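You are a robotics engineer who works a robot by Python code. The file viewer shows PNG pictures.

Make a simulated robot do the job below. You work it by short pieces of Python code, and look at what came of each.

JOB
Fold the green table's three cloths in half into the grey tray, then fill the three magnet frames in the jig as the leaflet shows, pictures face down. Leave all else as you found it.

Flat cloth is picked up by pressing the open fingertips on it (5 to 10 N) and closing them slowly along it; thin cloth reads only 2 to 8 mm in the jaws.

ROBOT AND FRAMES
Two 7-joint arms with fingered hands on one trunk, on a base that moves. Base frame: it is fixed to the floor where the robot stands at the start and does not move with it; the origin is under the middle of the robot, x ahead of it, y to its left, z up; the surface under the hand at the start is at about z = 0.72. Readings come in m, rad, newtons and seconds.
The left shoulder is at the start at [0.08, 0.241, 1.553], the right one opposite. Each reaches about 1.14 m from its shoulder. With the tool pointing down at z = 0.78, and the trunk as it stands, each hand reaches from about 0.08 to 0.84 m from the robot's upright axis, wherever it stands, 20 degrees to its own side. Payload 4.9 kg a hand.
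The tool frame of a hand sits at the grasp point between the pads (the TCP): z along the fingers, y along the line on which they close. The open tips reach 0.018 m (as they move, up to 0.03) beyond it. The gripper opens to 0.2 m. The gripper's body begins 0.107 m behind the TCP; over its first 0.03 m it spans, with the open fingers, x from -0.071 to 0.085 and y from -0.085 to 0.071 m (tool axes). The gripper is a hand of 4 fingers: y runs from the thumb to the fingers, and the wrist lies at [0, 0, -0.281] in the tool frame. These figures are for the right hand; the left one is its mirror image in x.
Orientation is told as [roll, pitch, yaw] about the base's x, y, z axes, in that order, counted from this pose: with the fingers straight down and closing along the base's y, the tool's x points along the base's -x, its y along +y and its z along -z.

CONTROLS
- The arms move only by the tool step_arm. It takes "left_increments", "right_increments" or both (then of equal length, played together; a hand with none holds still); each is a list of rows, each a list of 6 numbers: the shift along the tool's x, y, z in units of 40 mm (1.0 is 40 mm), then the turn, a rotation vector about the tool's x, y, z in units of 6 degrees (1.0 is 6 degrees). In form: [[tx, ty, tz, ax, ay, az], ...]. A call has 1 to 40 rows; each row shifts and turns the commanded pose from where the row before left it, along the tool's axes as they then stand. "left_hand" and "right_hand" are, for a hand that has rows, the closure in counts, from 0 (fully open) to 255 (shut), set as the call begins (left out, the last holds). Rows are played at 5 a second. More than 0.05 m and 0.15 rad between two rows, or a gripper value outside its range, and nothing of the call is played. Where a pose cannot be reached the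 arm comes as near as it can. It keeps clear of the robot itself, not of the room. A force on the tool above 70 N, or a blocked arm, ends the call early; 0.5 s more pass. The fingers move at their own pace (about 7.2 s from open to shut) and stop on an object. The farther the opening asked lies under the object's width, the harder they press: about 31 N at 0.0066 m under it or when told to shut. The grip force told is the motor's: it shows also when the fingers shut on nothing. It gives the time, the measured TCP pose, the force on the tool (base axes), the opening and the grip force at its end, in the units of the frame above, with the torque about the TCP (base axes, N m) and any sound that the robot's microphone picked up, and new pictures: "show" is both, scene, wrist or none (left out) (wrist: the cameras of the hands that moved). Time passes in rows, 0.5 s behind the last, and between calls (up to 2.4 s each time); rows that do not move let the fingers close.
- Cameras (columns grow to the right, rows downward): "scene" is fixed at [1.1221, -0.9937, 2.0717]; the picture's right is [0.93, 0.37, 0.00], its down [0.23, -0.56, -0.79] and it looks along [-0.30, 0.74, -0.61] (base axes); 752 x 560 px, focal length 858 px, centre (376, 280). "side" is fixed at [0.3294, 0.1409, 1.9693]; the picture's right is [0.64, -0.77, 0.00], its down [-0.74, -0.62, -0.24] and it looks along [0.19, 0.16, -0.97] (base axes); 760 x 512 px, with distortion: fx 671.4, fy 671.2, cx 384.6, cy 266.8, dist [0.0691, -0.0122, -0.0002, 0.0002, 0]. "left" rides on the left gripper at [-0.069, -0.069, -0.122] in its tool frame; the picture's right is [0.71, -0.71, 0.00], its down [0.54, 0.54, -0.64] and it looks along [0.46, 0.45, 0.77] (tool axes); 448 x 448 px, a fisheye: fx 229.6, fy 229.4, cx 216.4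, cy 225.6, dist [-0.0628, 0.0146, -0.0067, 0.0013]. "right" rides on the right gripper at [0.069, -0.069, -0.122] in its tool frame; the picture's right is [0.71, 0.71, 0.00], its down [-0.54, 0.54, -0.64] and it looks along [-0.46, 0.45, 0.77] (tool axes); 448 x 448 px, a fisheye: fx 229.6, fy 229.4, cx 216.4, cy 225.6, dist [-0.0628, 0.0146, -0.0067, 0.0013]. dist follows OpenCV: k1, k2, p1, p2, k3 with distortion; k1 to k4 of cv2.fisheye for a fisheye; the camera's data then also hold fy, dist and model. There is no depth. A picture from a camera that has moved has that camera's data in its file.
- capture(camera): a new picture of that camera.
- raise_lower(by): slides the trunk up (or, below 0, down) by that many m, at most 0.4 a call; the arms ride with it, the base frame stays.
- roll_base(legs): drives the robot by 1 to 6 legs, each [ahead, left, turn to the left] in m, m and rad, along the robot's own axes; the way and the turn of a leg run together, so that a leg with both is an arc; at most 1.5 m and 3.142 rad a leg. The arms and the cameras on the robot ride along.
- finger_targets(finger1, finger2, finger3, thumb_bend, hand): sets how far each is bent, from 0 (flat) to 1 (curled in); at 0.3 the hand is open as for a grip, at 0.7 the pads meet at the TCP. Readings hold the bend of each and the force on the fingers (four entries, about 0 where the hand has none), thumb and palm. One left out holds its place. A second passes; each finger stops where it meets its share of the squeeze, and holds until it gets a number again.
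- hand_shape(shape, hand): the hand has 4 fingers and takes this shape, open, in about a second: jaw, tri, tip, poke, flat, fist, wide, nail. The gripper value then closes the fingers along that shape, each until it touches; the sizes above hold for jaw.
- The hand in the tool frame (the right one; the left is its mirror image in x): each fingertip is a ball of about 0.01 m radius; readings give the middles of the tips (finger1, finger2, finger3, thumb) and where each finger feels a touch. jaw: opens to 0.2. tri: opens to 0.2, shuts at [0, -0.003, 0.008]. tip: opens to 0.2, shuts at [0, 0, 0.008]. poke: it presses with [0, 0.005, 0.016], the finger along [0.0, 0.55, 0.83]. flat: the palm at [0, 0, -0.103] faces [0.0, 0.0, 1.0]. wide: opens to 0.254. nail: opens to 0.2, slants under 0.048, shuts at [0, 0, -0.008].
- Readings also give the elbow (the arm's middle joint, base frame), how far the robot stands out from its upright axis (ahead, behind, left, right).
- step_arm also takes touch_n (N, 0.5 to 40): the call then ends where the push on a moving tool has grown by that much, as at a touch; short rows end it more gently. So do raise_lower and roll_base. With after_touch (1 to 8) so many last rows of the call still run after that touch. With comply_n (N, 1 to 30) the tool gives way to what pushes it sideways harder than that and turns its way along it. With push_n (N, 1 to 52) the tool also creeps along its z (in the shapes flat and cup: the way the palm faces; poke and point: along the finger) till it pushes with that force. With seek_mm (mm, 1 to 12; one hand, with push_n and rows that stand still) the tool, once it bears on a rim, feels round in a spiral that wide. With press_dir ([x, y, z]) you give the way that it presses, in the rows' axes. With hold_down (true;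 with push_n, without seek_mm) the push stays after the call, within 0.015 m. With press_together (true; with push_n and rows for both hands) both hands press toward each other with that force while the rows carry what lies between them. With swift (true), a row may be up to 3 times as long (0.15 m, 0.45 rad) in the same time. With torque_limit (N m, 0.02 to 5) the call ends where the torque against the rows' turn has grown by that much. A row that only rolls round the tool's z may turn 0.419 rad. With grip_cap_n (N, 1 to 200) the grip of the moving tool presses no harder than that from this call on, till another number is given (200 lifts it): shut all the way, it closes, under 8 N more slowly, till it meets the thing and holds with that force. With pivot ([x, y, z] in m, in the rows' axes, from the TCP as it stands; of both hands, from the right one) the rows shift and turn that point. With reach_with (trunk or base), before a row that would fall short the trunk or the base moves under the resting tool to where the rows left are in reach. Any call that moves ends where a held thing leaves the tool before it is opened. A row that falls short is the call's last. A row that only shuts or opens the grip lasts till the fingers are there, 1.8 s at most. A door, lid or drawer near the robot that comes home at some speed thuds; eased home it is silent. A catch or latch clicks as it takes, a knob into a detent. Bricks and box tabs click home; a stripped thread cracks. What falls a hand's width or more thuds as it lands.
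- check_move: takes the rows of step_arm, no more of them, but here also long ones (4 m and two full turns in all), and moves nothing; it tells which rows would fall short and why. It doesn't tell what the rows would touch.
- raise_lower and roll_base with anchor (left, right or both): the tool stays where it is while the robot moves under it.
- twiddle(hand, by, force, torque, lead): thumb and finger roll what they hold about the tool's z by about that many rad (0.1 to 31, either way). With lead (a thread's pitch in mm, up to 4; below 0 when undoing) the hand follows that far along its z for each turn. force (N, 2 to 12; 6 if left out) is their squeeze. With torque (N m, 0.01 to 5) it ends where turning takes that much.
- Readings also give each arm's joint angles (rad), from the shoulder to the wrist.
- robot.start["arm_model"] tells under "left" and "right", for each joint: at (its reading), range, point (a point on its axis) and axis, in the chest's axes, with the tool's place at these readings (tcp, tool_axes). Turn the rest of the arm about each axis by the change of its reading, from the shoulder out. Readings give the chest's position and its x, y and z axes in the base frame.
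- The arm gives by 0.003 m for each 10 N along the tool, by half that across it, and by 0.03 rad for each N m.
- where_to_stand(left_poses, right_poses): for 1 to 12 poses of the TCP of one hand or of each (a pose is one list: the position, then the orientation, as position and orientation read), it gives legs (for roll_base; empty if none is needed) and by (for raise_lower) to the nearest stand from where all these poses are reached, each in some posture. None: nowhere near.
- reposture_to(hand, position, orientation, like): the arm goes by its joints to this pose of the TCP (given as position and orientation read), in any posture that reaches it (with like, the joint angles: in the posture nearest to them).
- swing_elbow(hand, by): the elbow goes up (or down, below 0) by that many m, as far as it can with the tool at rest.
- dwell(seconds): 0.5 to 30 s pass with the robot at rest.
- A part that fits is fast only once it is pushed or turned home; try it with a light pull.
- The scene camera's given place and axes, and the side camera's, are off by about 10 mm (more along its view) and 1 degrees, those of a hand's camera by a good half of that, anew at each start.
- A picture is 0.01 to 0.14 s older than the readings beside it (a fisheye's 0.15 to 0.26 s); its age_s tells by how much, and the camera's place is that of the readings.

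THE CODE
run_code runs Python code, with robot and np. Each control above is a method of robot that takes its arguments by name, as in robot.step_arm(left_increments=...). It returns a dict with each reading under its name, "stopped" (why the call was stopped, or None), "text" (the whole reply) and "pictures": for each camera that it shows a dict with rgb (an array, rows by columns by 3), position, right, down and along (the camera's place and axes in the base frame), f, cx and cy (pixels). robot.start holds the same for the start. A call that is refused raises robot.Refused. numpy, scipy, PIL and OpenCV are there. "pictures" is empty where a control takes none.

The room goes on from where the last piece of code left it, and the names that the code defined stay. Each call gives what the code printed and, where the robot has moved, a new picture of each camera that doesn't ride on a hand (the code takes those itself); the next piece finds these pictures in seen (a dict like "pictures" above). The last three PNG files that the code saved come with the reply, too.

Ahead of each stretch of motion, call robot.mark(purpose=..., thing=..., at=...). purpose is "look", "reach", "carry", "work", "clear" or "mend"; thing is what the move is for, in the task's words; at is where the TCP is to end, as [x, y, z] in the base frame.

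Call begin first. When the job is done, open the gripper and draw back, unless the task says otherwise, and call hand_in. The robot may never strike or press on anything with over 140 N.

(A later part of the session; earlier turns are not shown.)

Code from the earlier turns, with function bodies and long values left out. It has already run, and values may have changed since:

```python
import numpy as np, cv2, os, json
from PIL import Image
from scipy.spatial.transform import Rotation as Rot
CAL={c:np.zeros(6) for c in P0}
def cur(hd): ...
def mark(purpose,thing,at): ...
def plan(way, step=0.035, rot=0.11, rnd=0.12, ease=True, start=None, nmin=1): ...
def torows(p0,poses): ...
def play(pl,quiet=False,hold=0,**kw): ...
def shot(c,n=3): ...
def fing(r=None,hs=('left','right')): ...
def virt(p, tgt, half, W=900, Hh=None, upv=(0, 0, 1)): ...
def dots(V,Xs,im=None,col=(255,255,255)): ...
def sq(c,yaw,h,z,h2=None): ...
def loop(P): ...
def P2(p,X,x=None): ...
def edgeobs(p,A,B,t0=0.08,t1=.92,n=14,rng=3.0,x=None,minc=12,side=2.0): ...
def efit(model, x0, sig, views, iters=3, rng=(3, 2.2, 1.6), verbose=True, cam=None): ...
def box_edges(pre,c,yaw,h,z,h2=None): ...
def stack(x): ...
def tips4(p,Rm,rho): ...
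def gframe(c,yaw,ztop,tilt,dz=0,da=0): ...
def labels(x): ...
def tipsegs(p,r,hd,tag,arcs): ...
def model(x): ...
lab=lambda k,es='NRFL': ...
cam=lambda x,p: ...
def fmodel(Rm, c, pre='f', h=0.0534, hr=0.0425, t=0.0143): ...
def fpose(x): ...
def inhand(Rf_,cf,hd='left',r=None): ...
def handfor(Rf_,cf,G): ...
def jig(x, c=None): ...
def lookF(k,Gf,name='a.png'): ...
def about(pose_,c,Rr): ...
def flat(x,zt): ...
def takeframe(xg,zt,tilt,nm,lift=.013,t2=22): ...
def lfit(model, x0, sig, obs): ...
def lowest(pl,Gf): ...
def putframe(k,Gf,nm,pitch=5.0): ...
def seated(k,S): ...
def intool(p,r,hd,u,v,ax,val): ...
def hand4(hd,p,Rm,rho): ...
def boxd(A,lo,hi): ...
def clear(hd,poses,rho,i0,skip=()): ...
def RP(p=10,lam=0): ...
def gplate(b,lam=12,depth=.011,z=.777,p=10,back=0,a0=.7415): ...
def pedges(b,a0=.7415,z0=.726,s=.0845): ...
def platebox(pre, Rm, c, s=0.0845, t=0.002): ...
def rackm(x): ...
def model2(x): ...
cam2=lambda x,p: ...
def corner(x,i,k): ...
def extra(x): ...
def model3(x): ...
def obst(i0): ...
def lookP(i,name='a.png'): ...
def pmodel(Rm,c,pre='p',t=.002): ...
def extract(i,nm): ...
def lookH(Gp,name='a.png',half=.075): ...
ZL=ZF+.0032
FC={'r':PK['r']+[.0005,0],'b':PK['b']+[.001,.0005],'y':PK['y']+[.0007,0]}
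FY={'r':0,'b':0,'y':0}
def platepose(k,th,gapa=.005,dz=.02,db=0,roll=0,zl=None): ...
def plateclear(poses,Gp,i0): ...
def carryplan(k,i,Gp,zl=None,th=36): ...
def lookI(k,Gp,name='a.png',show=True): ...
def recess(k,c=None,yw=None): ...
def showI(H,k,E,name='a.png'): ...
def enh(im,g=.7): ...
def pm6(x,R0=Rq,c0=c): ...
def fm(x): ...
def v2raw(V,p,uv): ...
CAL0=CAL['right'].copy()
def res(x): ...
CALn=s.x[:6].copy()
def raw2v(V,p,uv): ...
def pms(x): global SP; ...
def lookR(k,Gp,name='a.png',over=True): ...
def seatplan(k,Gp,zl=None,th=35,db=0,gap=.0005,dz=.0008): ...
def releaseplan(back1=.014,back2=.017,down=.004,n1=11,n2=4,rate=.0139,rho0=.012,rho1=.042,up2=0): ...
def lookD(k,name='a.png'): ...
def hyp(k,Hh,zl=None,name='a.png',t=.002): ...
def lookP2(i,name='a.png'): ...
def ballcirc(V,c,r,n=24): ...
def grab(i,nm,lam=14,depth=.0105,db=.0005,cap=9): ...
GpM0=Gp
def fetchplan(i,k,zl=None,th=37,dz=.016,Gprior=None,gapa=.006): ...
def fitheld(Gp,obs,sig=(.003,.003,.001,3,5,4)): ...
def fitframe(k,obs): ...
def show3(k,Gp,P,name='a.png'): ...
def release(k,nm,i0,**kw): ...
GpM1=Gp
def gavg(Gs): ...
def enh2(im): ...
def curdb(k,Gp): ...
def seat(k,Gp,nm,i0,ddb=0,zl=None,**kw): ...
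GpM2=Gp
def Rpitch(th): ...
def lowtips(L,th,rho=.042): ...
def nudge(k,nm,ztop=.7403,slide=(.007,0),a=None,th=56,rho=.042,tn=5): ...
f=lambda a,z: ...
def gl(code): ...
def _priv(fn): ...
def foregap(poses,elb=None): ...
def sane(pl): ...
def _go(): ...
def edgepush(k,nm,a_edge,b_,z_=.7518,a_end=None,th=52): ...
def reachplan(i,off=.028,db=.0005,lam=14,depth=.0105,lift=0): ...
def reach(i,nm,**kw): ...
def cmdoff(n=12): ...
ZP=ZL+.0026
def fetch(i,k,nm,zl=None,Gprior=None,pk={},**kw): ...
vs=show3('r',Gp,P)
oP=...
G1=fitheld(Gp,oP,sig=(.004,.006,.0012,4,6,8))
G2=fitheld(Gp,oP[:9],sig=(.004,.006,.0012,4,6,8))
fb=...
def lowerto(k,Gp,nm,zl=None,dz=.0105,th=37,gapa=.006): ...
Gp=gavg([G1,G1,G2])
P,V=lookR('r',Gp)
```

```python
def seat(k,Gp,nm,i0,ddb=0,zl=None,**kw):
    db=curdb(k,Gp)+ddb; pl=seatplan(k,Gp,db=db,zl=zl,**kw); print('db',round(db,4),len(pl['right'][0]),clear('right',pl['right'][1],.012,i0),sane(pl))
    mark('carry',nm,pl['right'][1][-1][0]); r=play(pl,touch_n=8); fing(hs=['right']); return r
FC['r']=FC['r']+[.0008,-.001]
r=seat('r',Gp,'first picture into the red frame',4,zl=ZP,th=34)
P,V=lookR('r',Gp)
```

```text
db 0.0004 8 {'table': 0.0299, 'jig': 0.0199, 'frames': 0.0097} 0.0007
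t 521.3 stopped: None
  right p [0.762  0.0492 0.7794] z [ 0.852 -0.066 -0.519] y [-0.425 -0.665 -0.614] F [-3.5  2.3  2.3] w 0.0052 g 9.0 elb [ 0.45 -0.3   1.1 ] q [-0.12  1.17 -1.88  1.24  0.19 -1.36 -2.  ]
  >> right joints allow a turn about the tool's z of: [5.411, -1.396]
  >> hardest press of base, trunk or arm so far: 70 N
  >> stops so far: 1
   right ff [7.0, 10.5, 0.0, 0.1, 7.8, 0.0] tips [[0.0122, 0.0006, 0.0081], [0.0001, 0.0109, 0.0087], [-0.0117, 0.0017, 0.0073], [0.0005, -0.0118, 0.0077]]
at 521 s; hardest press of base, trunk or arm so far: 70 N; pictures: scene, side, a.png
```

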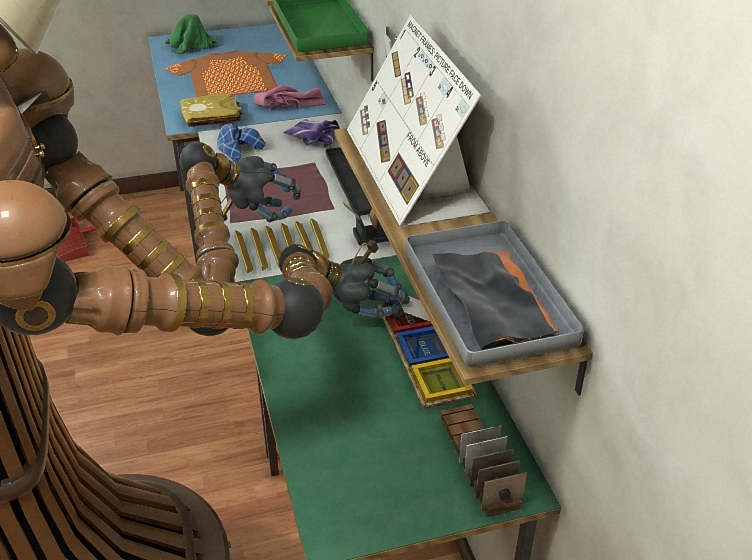

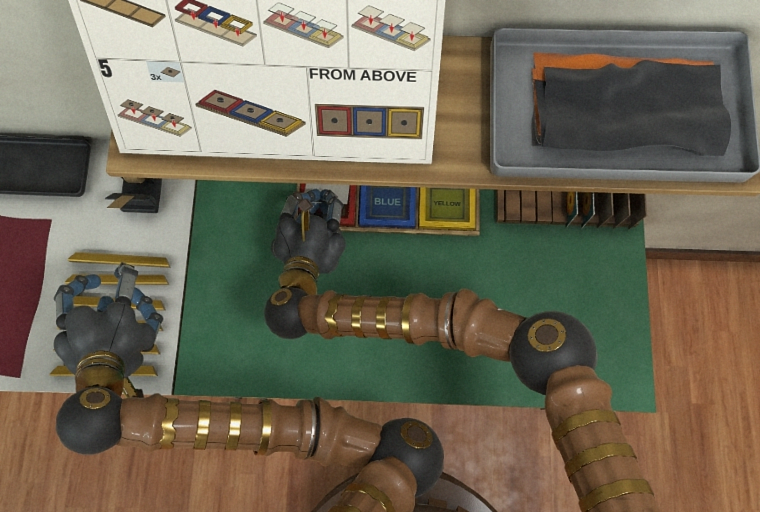

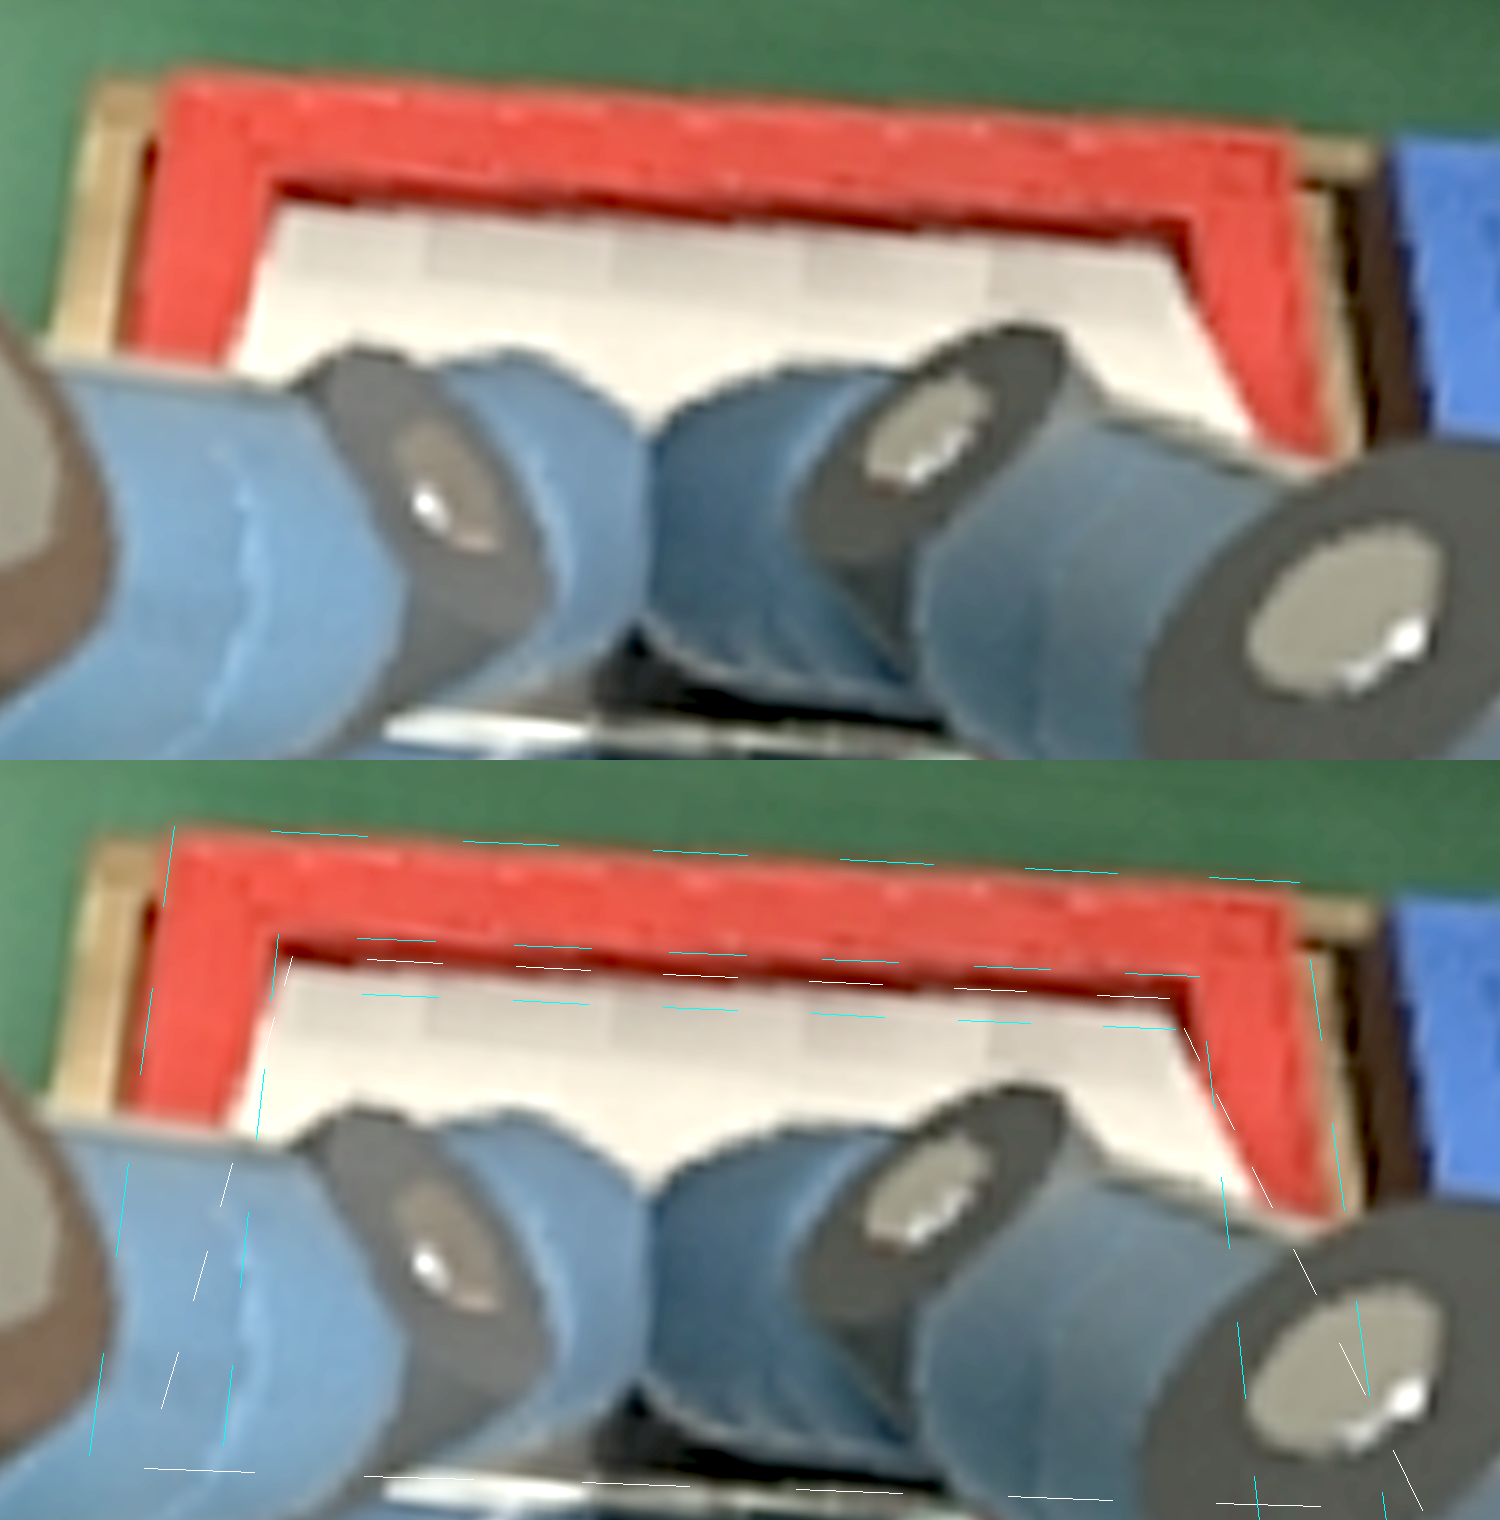

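```python
def releaseplan(back1=.015,back2=.017,down=.004,n0=3.2,n1=12,n2=4,rate=.0139,rho0=.012,rho1=.0447,bt=None):
    p0_,R0_=cur('right'); lat=R0_@np.array([1,1,0])/2**.5; ax=np.cross(lat,[0,-1.,0]); ax=ax/np.linalg.norm(ax)*np.arcsin(np.linalg.norm(ax))
    L0_=p0_+R0_@np.array([-rho0/2,rho0/2,.008]); poses=[]; rhos=[]; db=0 if bt is None else np.clip(bt-L0_[1],-.009,.009)
    for j in range(1,n1+n2+1):
        rho=min(rho1,rho0+rate*.2*j); Rm=Rot.from_rotvec(ax*np.interp(j,[n0,n0+1,n1-2,n1-1],[0,.07,.92,1])).as_matrix()@R0_
        s1=np.clip((j-n0)/(n1-n0),0,1); s2=np.clip((j-n1)/n2,0,1); s2=np.interp(s2,[0,.25,.75,1],[0,.2,.85,1])
        L=L0_+np.array([-back1*s1-back2*s2,db*s1,-down*min(1,j/3)])
        poses.append((L-Rm@np.array([-rho/2,rho/2,.008]),Rm)); rhos.append(rho)
    return {'right':(torows((p0_,R0_),poses),poses)},np.array(rhos)
def release(k,nm,i0,**kw):
    pl,rhos=releaseplan(bt=FC[k][1]+.002,**kw); cl=clear('right',pl['right'][1],rhos,i0); print(cl,sane(pl),[p_.round(4).tolist() for p_,_ in pl['right'][1][:5]])
    assert cl.get('frames',1)>.003
    mark('clear',nm,pl['right'][1][-1][0]); r=play(pl,right_hand=167); fing(hs=['right']); return r
GpM3=Gp
r=release('r','first picture in the red frame',4,back1=.017,down=.005)
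H={c_:shot(c_,10) for c_ in('right','side','scene')}; vs=hyp('r',H,zl=ZP)
```

```text
{'table': 0.0267, 'jig': 0.0167, 'frames': 0.0065} 0.0012 [[0.763, 0.0491, 0.7794], [0.764, 0.049, 0.7794], [0.765, 0.0489, 0.7794], [0.7645, 0.048, 0.7811], [0.7636, 0.0469, 0.7828]]
t 525.0 stopped: None
  right p [0.741  0.0394 0.7937] z [ 0.852 -0.002 -0.524] y [-0.372 -0.706 -0.603] F [-0.2  0.3 -0.1] w 0.0695 g 0.0 elb [ 0.46 -0.34  1.11] q [-0.04  1.2  -1.92  1.41  0.18 -1.38 -2.03]
  >> right joints allow a turn about the tool's z of: [5.934, -1.396]
  >> hardest press of base, trunk or arm so far: 70 N
  >> stops so far: 1
   right ff [0.0, 0.0, 0.0, 0.1, 0.0, 0.1] tips [[0.044, -0.0006, 0.0081], [0.0003, 0.0446, 0.0079], [-0.0438, -0.0004, 0.0073], [0.0005, -0.0442, 0.0084]]
at 525 s; hardest press of base, trunk or arm so far: 70 N; pictures: scene, side, a.png
```

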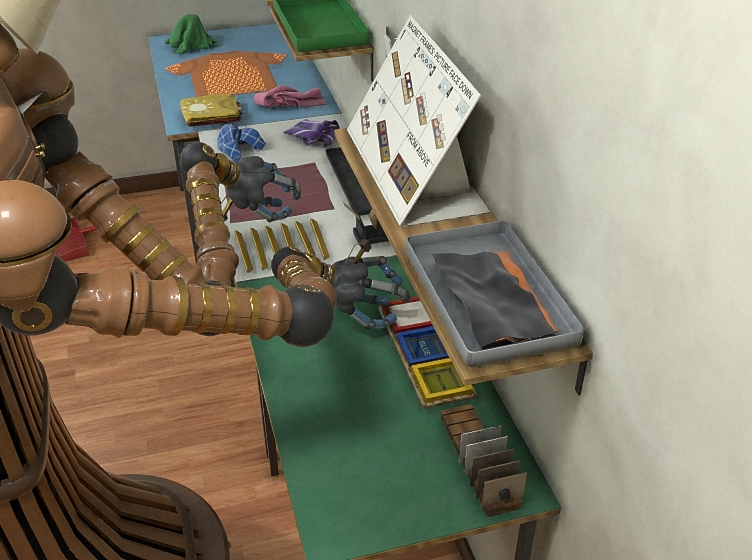

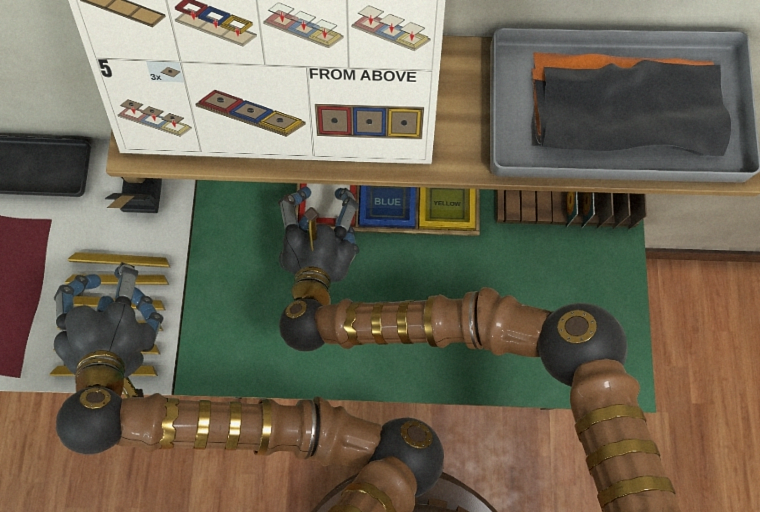

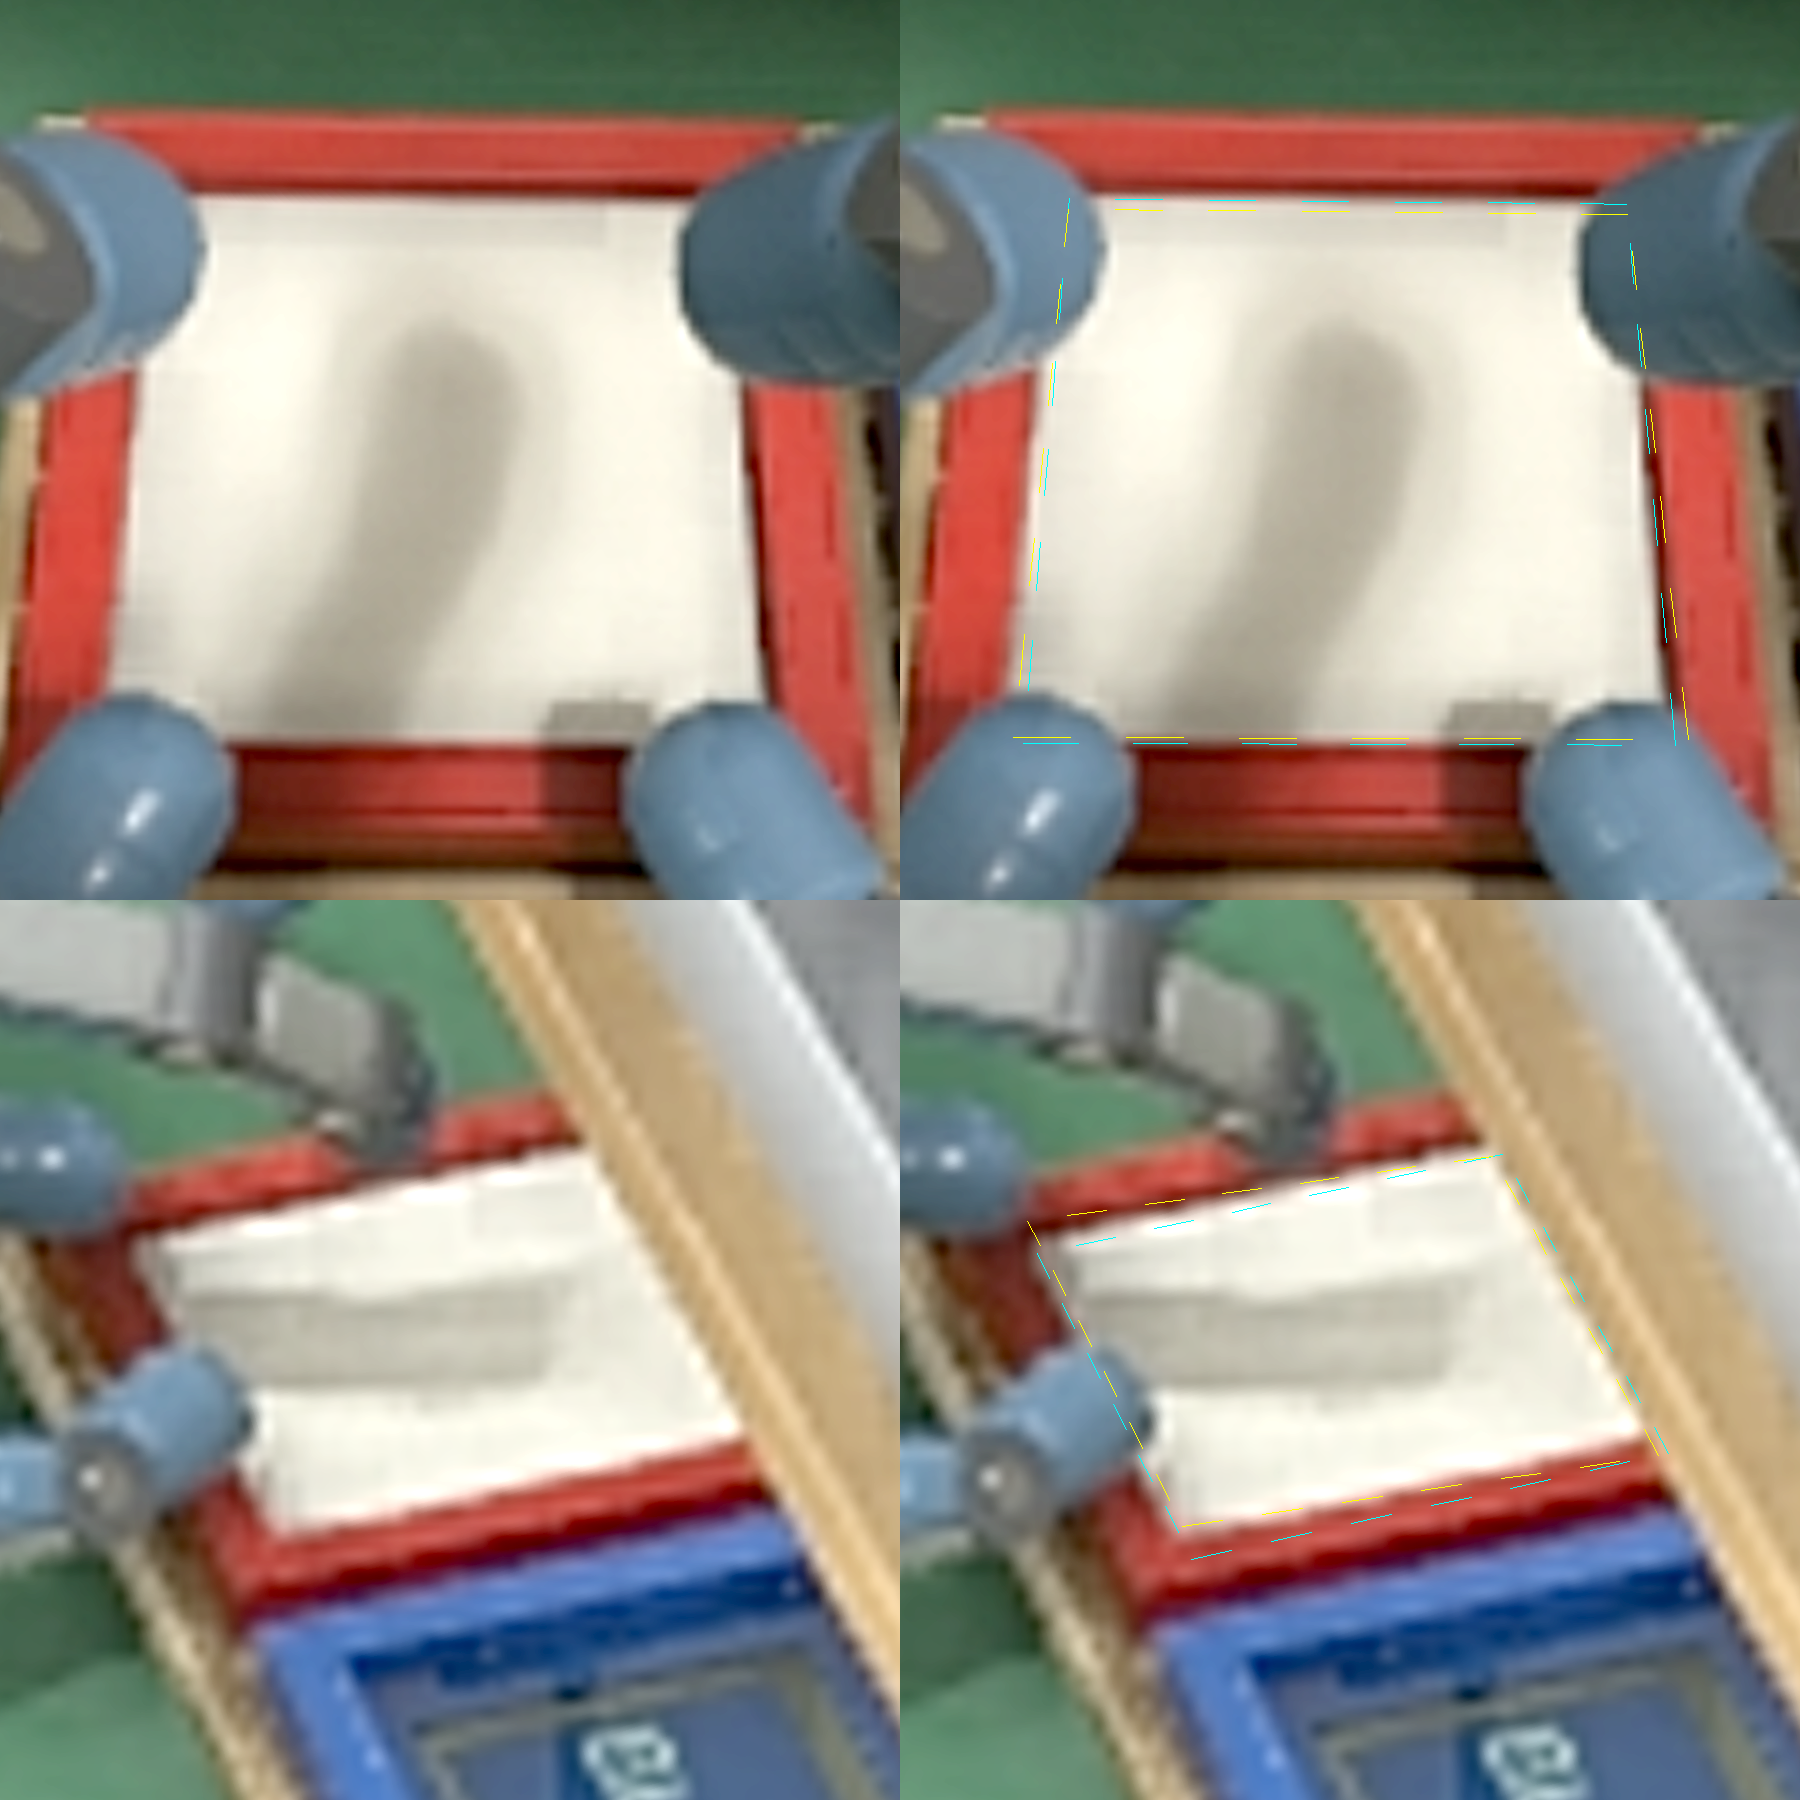

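```python
def reach(i,nm,**kw):
    pl,g=reachplan(i,**kw); n=len(pl['right'][0]); rho=np.maximum(.0206,.045-.0139*.2*np.arange(n)); P_=pl['right'][1]; s0=2 if kw.get('lift') else 0
    cl=clear('right',P_[s0:],rho[s0:],i); print(n,cl,foregap(P_).min(),sane(pl),g[0].round(4)); assert min(cl.values())>.004 and foregap(P_).min()>.03
    mark('reach',nm,g[0]); r=play(pl,right_hand=228); CAL['right']=CAL0; return lookP2(i)
H,V,V2=reach(4,'second picture',db=0)
```

```text
17 {'table': 0.0113, 'jig': 0.0202, 'frames': 0.01, 'rack': 0.022, 'p4': 0.0065, 'p5': 0.0122} 0.163 0.0027 [ 0.7474 -0.4203  0.7784]
t 529.5 stopped: None
  right p [ 0.7215 -0.4198  0.7806] z [ 0.957 -0.235 -0.171] y [ 0.051  0.715 -0.697] F [-0.7  1.3 -2.3] w 0.0209 g 0.0 elb [ 0.24 -0.67  0.99] q [ 1.07  0.91 -2.18  1.77 -0.75 -1.26 -0.49]
  >> right joints allow a turn about the tool's z of: [4.014, -2.967]
  >> hardest press of base, trunk or arm so far: 70 N
  >> stops so far: 1
at 530 s; hardest press of base, trunk or arm so far: 70 N; pictures: scene, side, a.png
```

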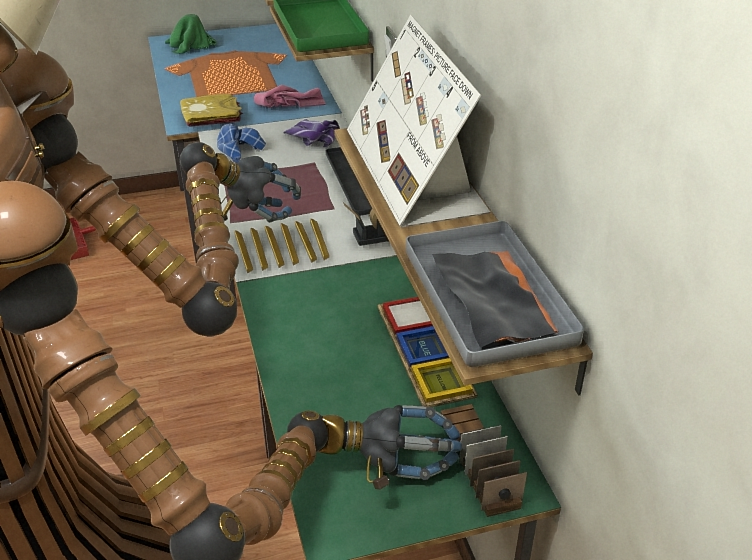

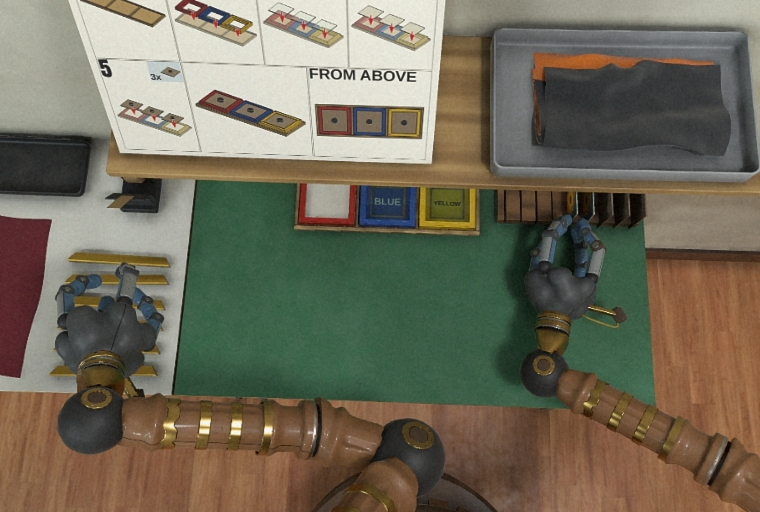

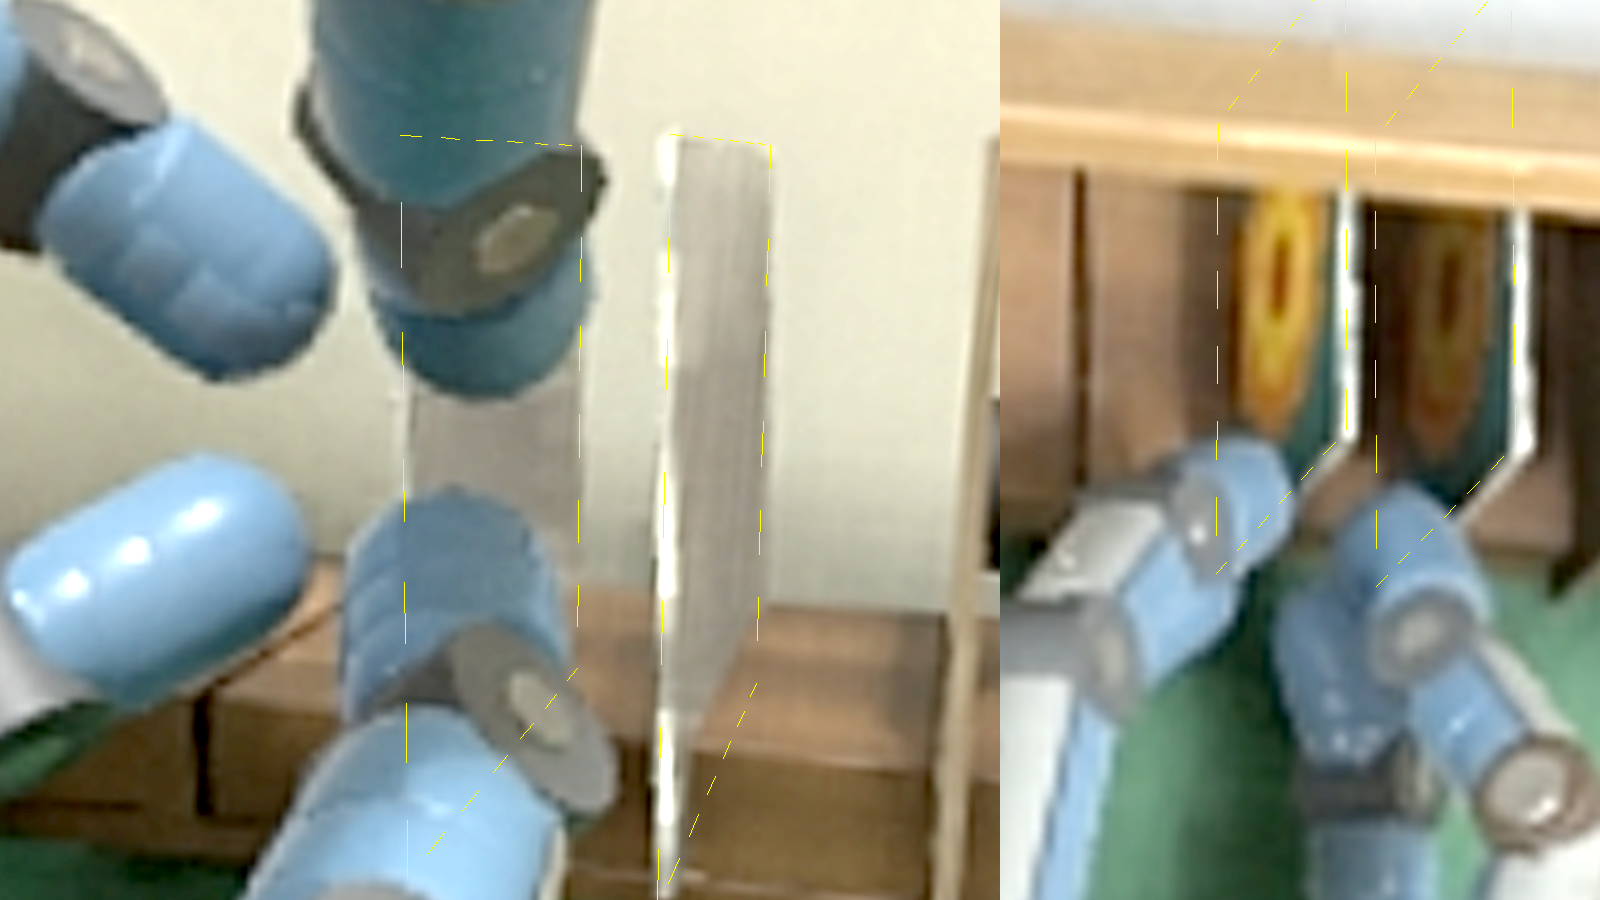

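```python
r=grab(4,'second picture',db=.0003,cap=9); print(r['right_touch'])
```

```text
{'table': 0.0094, 'rack': 0.0105, 'p4': 0.0013, 'p5': 0.0011}
t 531.1 stopped: None
  right p [ 0.7476 -0.4195  0.7785] z [ 0.957 -0.236 -0.17 ] y [ 0.052  0.713 -0.699] F [-1.   1.2 -0.2] w 0.0209 g 0.1 elb [ 0.25 -0.66  0.99] q [ 1.02  0.9  -2.13  1.7  -0.73 -1.22 -0.49]
  >> right joints allow a turn about the tool's z of: [4.189, -3.142]
  >> hardest press of base, trunk or arm so far: 70 N
  >> stops so far: 1
t 533.1 stopped: None
  right p [ 0.7482 -0.4204  0.7791] z [ 0.957 -0.234 -0.169] y [ 0.052  0.715 -0.698] F [ 0.9 -1.1  0.8] w 0.0058 g 9.1 elb [ 0.25 -0.66  0.99] q [ 1.02  0.9  -2.13  1.7  -0.73 -1.22 -0.49]
  >> right joints allow a turn about the tool's z of: [4.189, -3.142]
  >> hardest press of base, trunk or arm so far: 70 N
  >> stops so far: 1
   right ff [5.6, 9.5, 0.0, 0.0, 9.1, 0.0] tips [[0.0142, -0.0017, 0.0073], [0.0012, 0.0101, 0.008], [-0.0111, 0.0005, 0.0085], [-0.0004, -0.0115, 0.008]]
[[ 0.751  -0.4327  0.7692]
 [ 0.756  -0.4159  0.7699]
 [ 0.7595 -0.4147  0.785 ]
 [ 0.7553 -0.4302  0.786 ]]
[[0.0089, 0.0032, 0.0056], [-0.0007, 0.0047, 0.0089], None, [-0.0043, -0.007, 0.0068]]
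at 533 s; hardest press of base, trunk or arm so far: 70 N; pictures: scene, side
```

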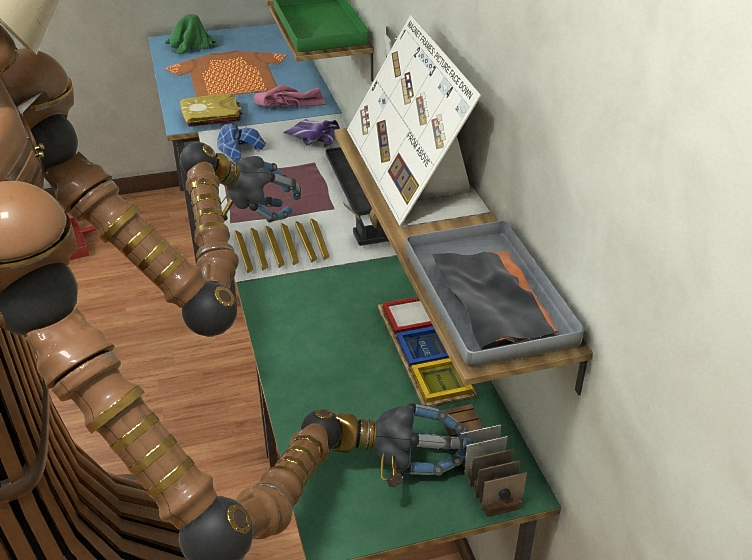

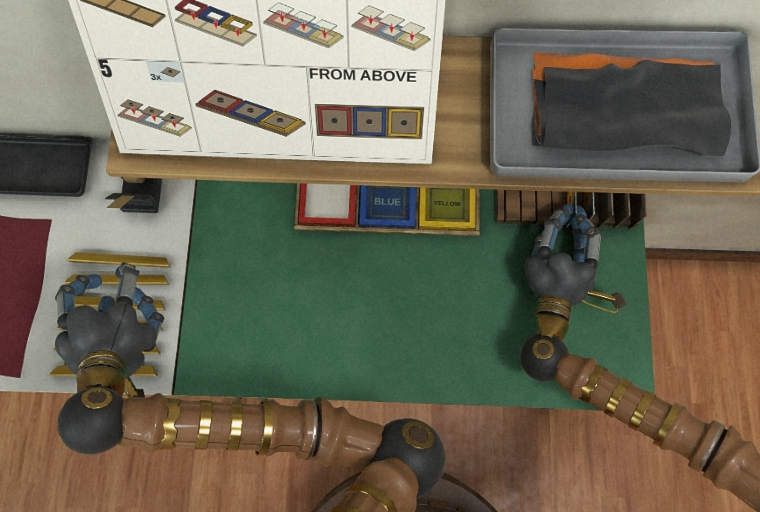

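```python
Gp=fetch(4,'b','second picture to the blue frame, face down',Gprior=gavg([GpM1,GpM2,GpM3,GpM3]),dz=.016,pk=dict(right_hand=255,grip_cap_n=9))
P=shot('right',12); vs=show3('b',Gp,P)
V=virt(P,np.r_[FC['b']+[.022,0],.742],.062,1800,900,upv=(1,0,0)); Image.fromarray(enh(V['rgb'])).save('b.png')
```

```text
32 {'table': 0.0119, 'frames': 0.0271, 'rack': 0.0148, 'p5': 0.0045} {'frames': 0.0277, 'rack': 0.0193} {'table': 0.0246, 'jig': 0.0146, 'frames': 0.0044} 0.158 0.0011
t 540.7 stopped: None
  right p [ 0.7589 -0.07    0.7958] z [ 0.816 -0.112 -0.568] y [-0.491 -0.652 -0.578] F [-1.3  3.1 -0.4] w 0.0068 g 5.9 elb [ 0.48 -0.4   1.15] q [ 0.11  1.31 -2.04  1.53  0.31 -1.4  -1.92]
  >> right joints allow a turn about the tool's z of: [5.934, -1.396]
  >> hardest press of base, trunk or arm so far: 70 N
  >> stops so far: 1
   right ff [3.8, 0.0, 10.5, 0.0, 6.9, 0.0] tips [[0.0142, -0.0012, 0.0075], [0.0012, 0.0101, 0.008], [-0.0101, -0.0002, 0.0079], [-0.0007, -0.0116, 0.007]]
at 541 s; hardest press of base, trunk or arm so far: 70 N; pictures: scene, side, a.png, b.png
```

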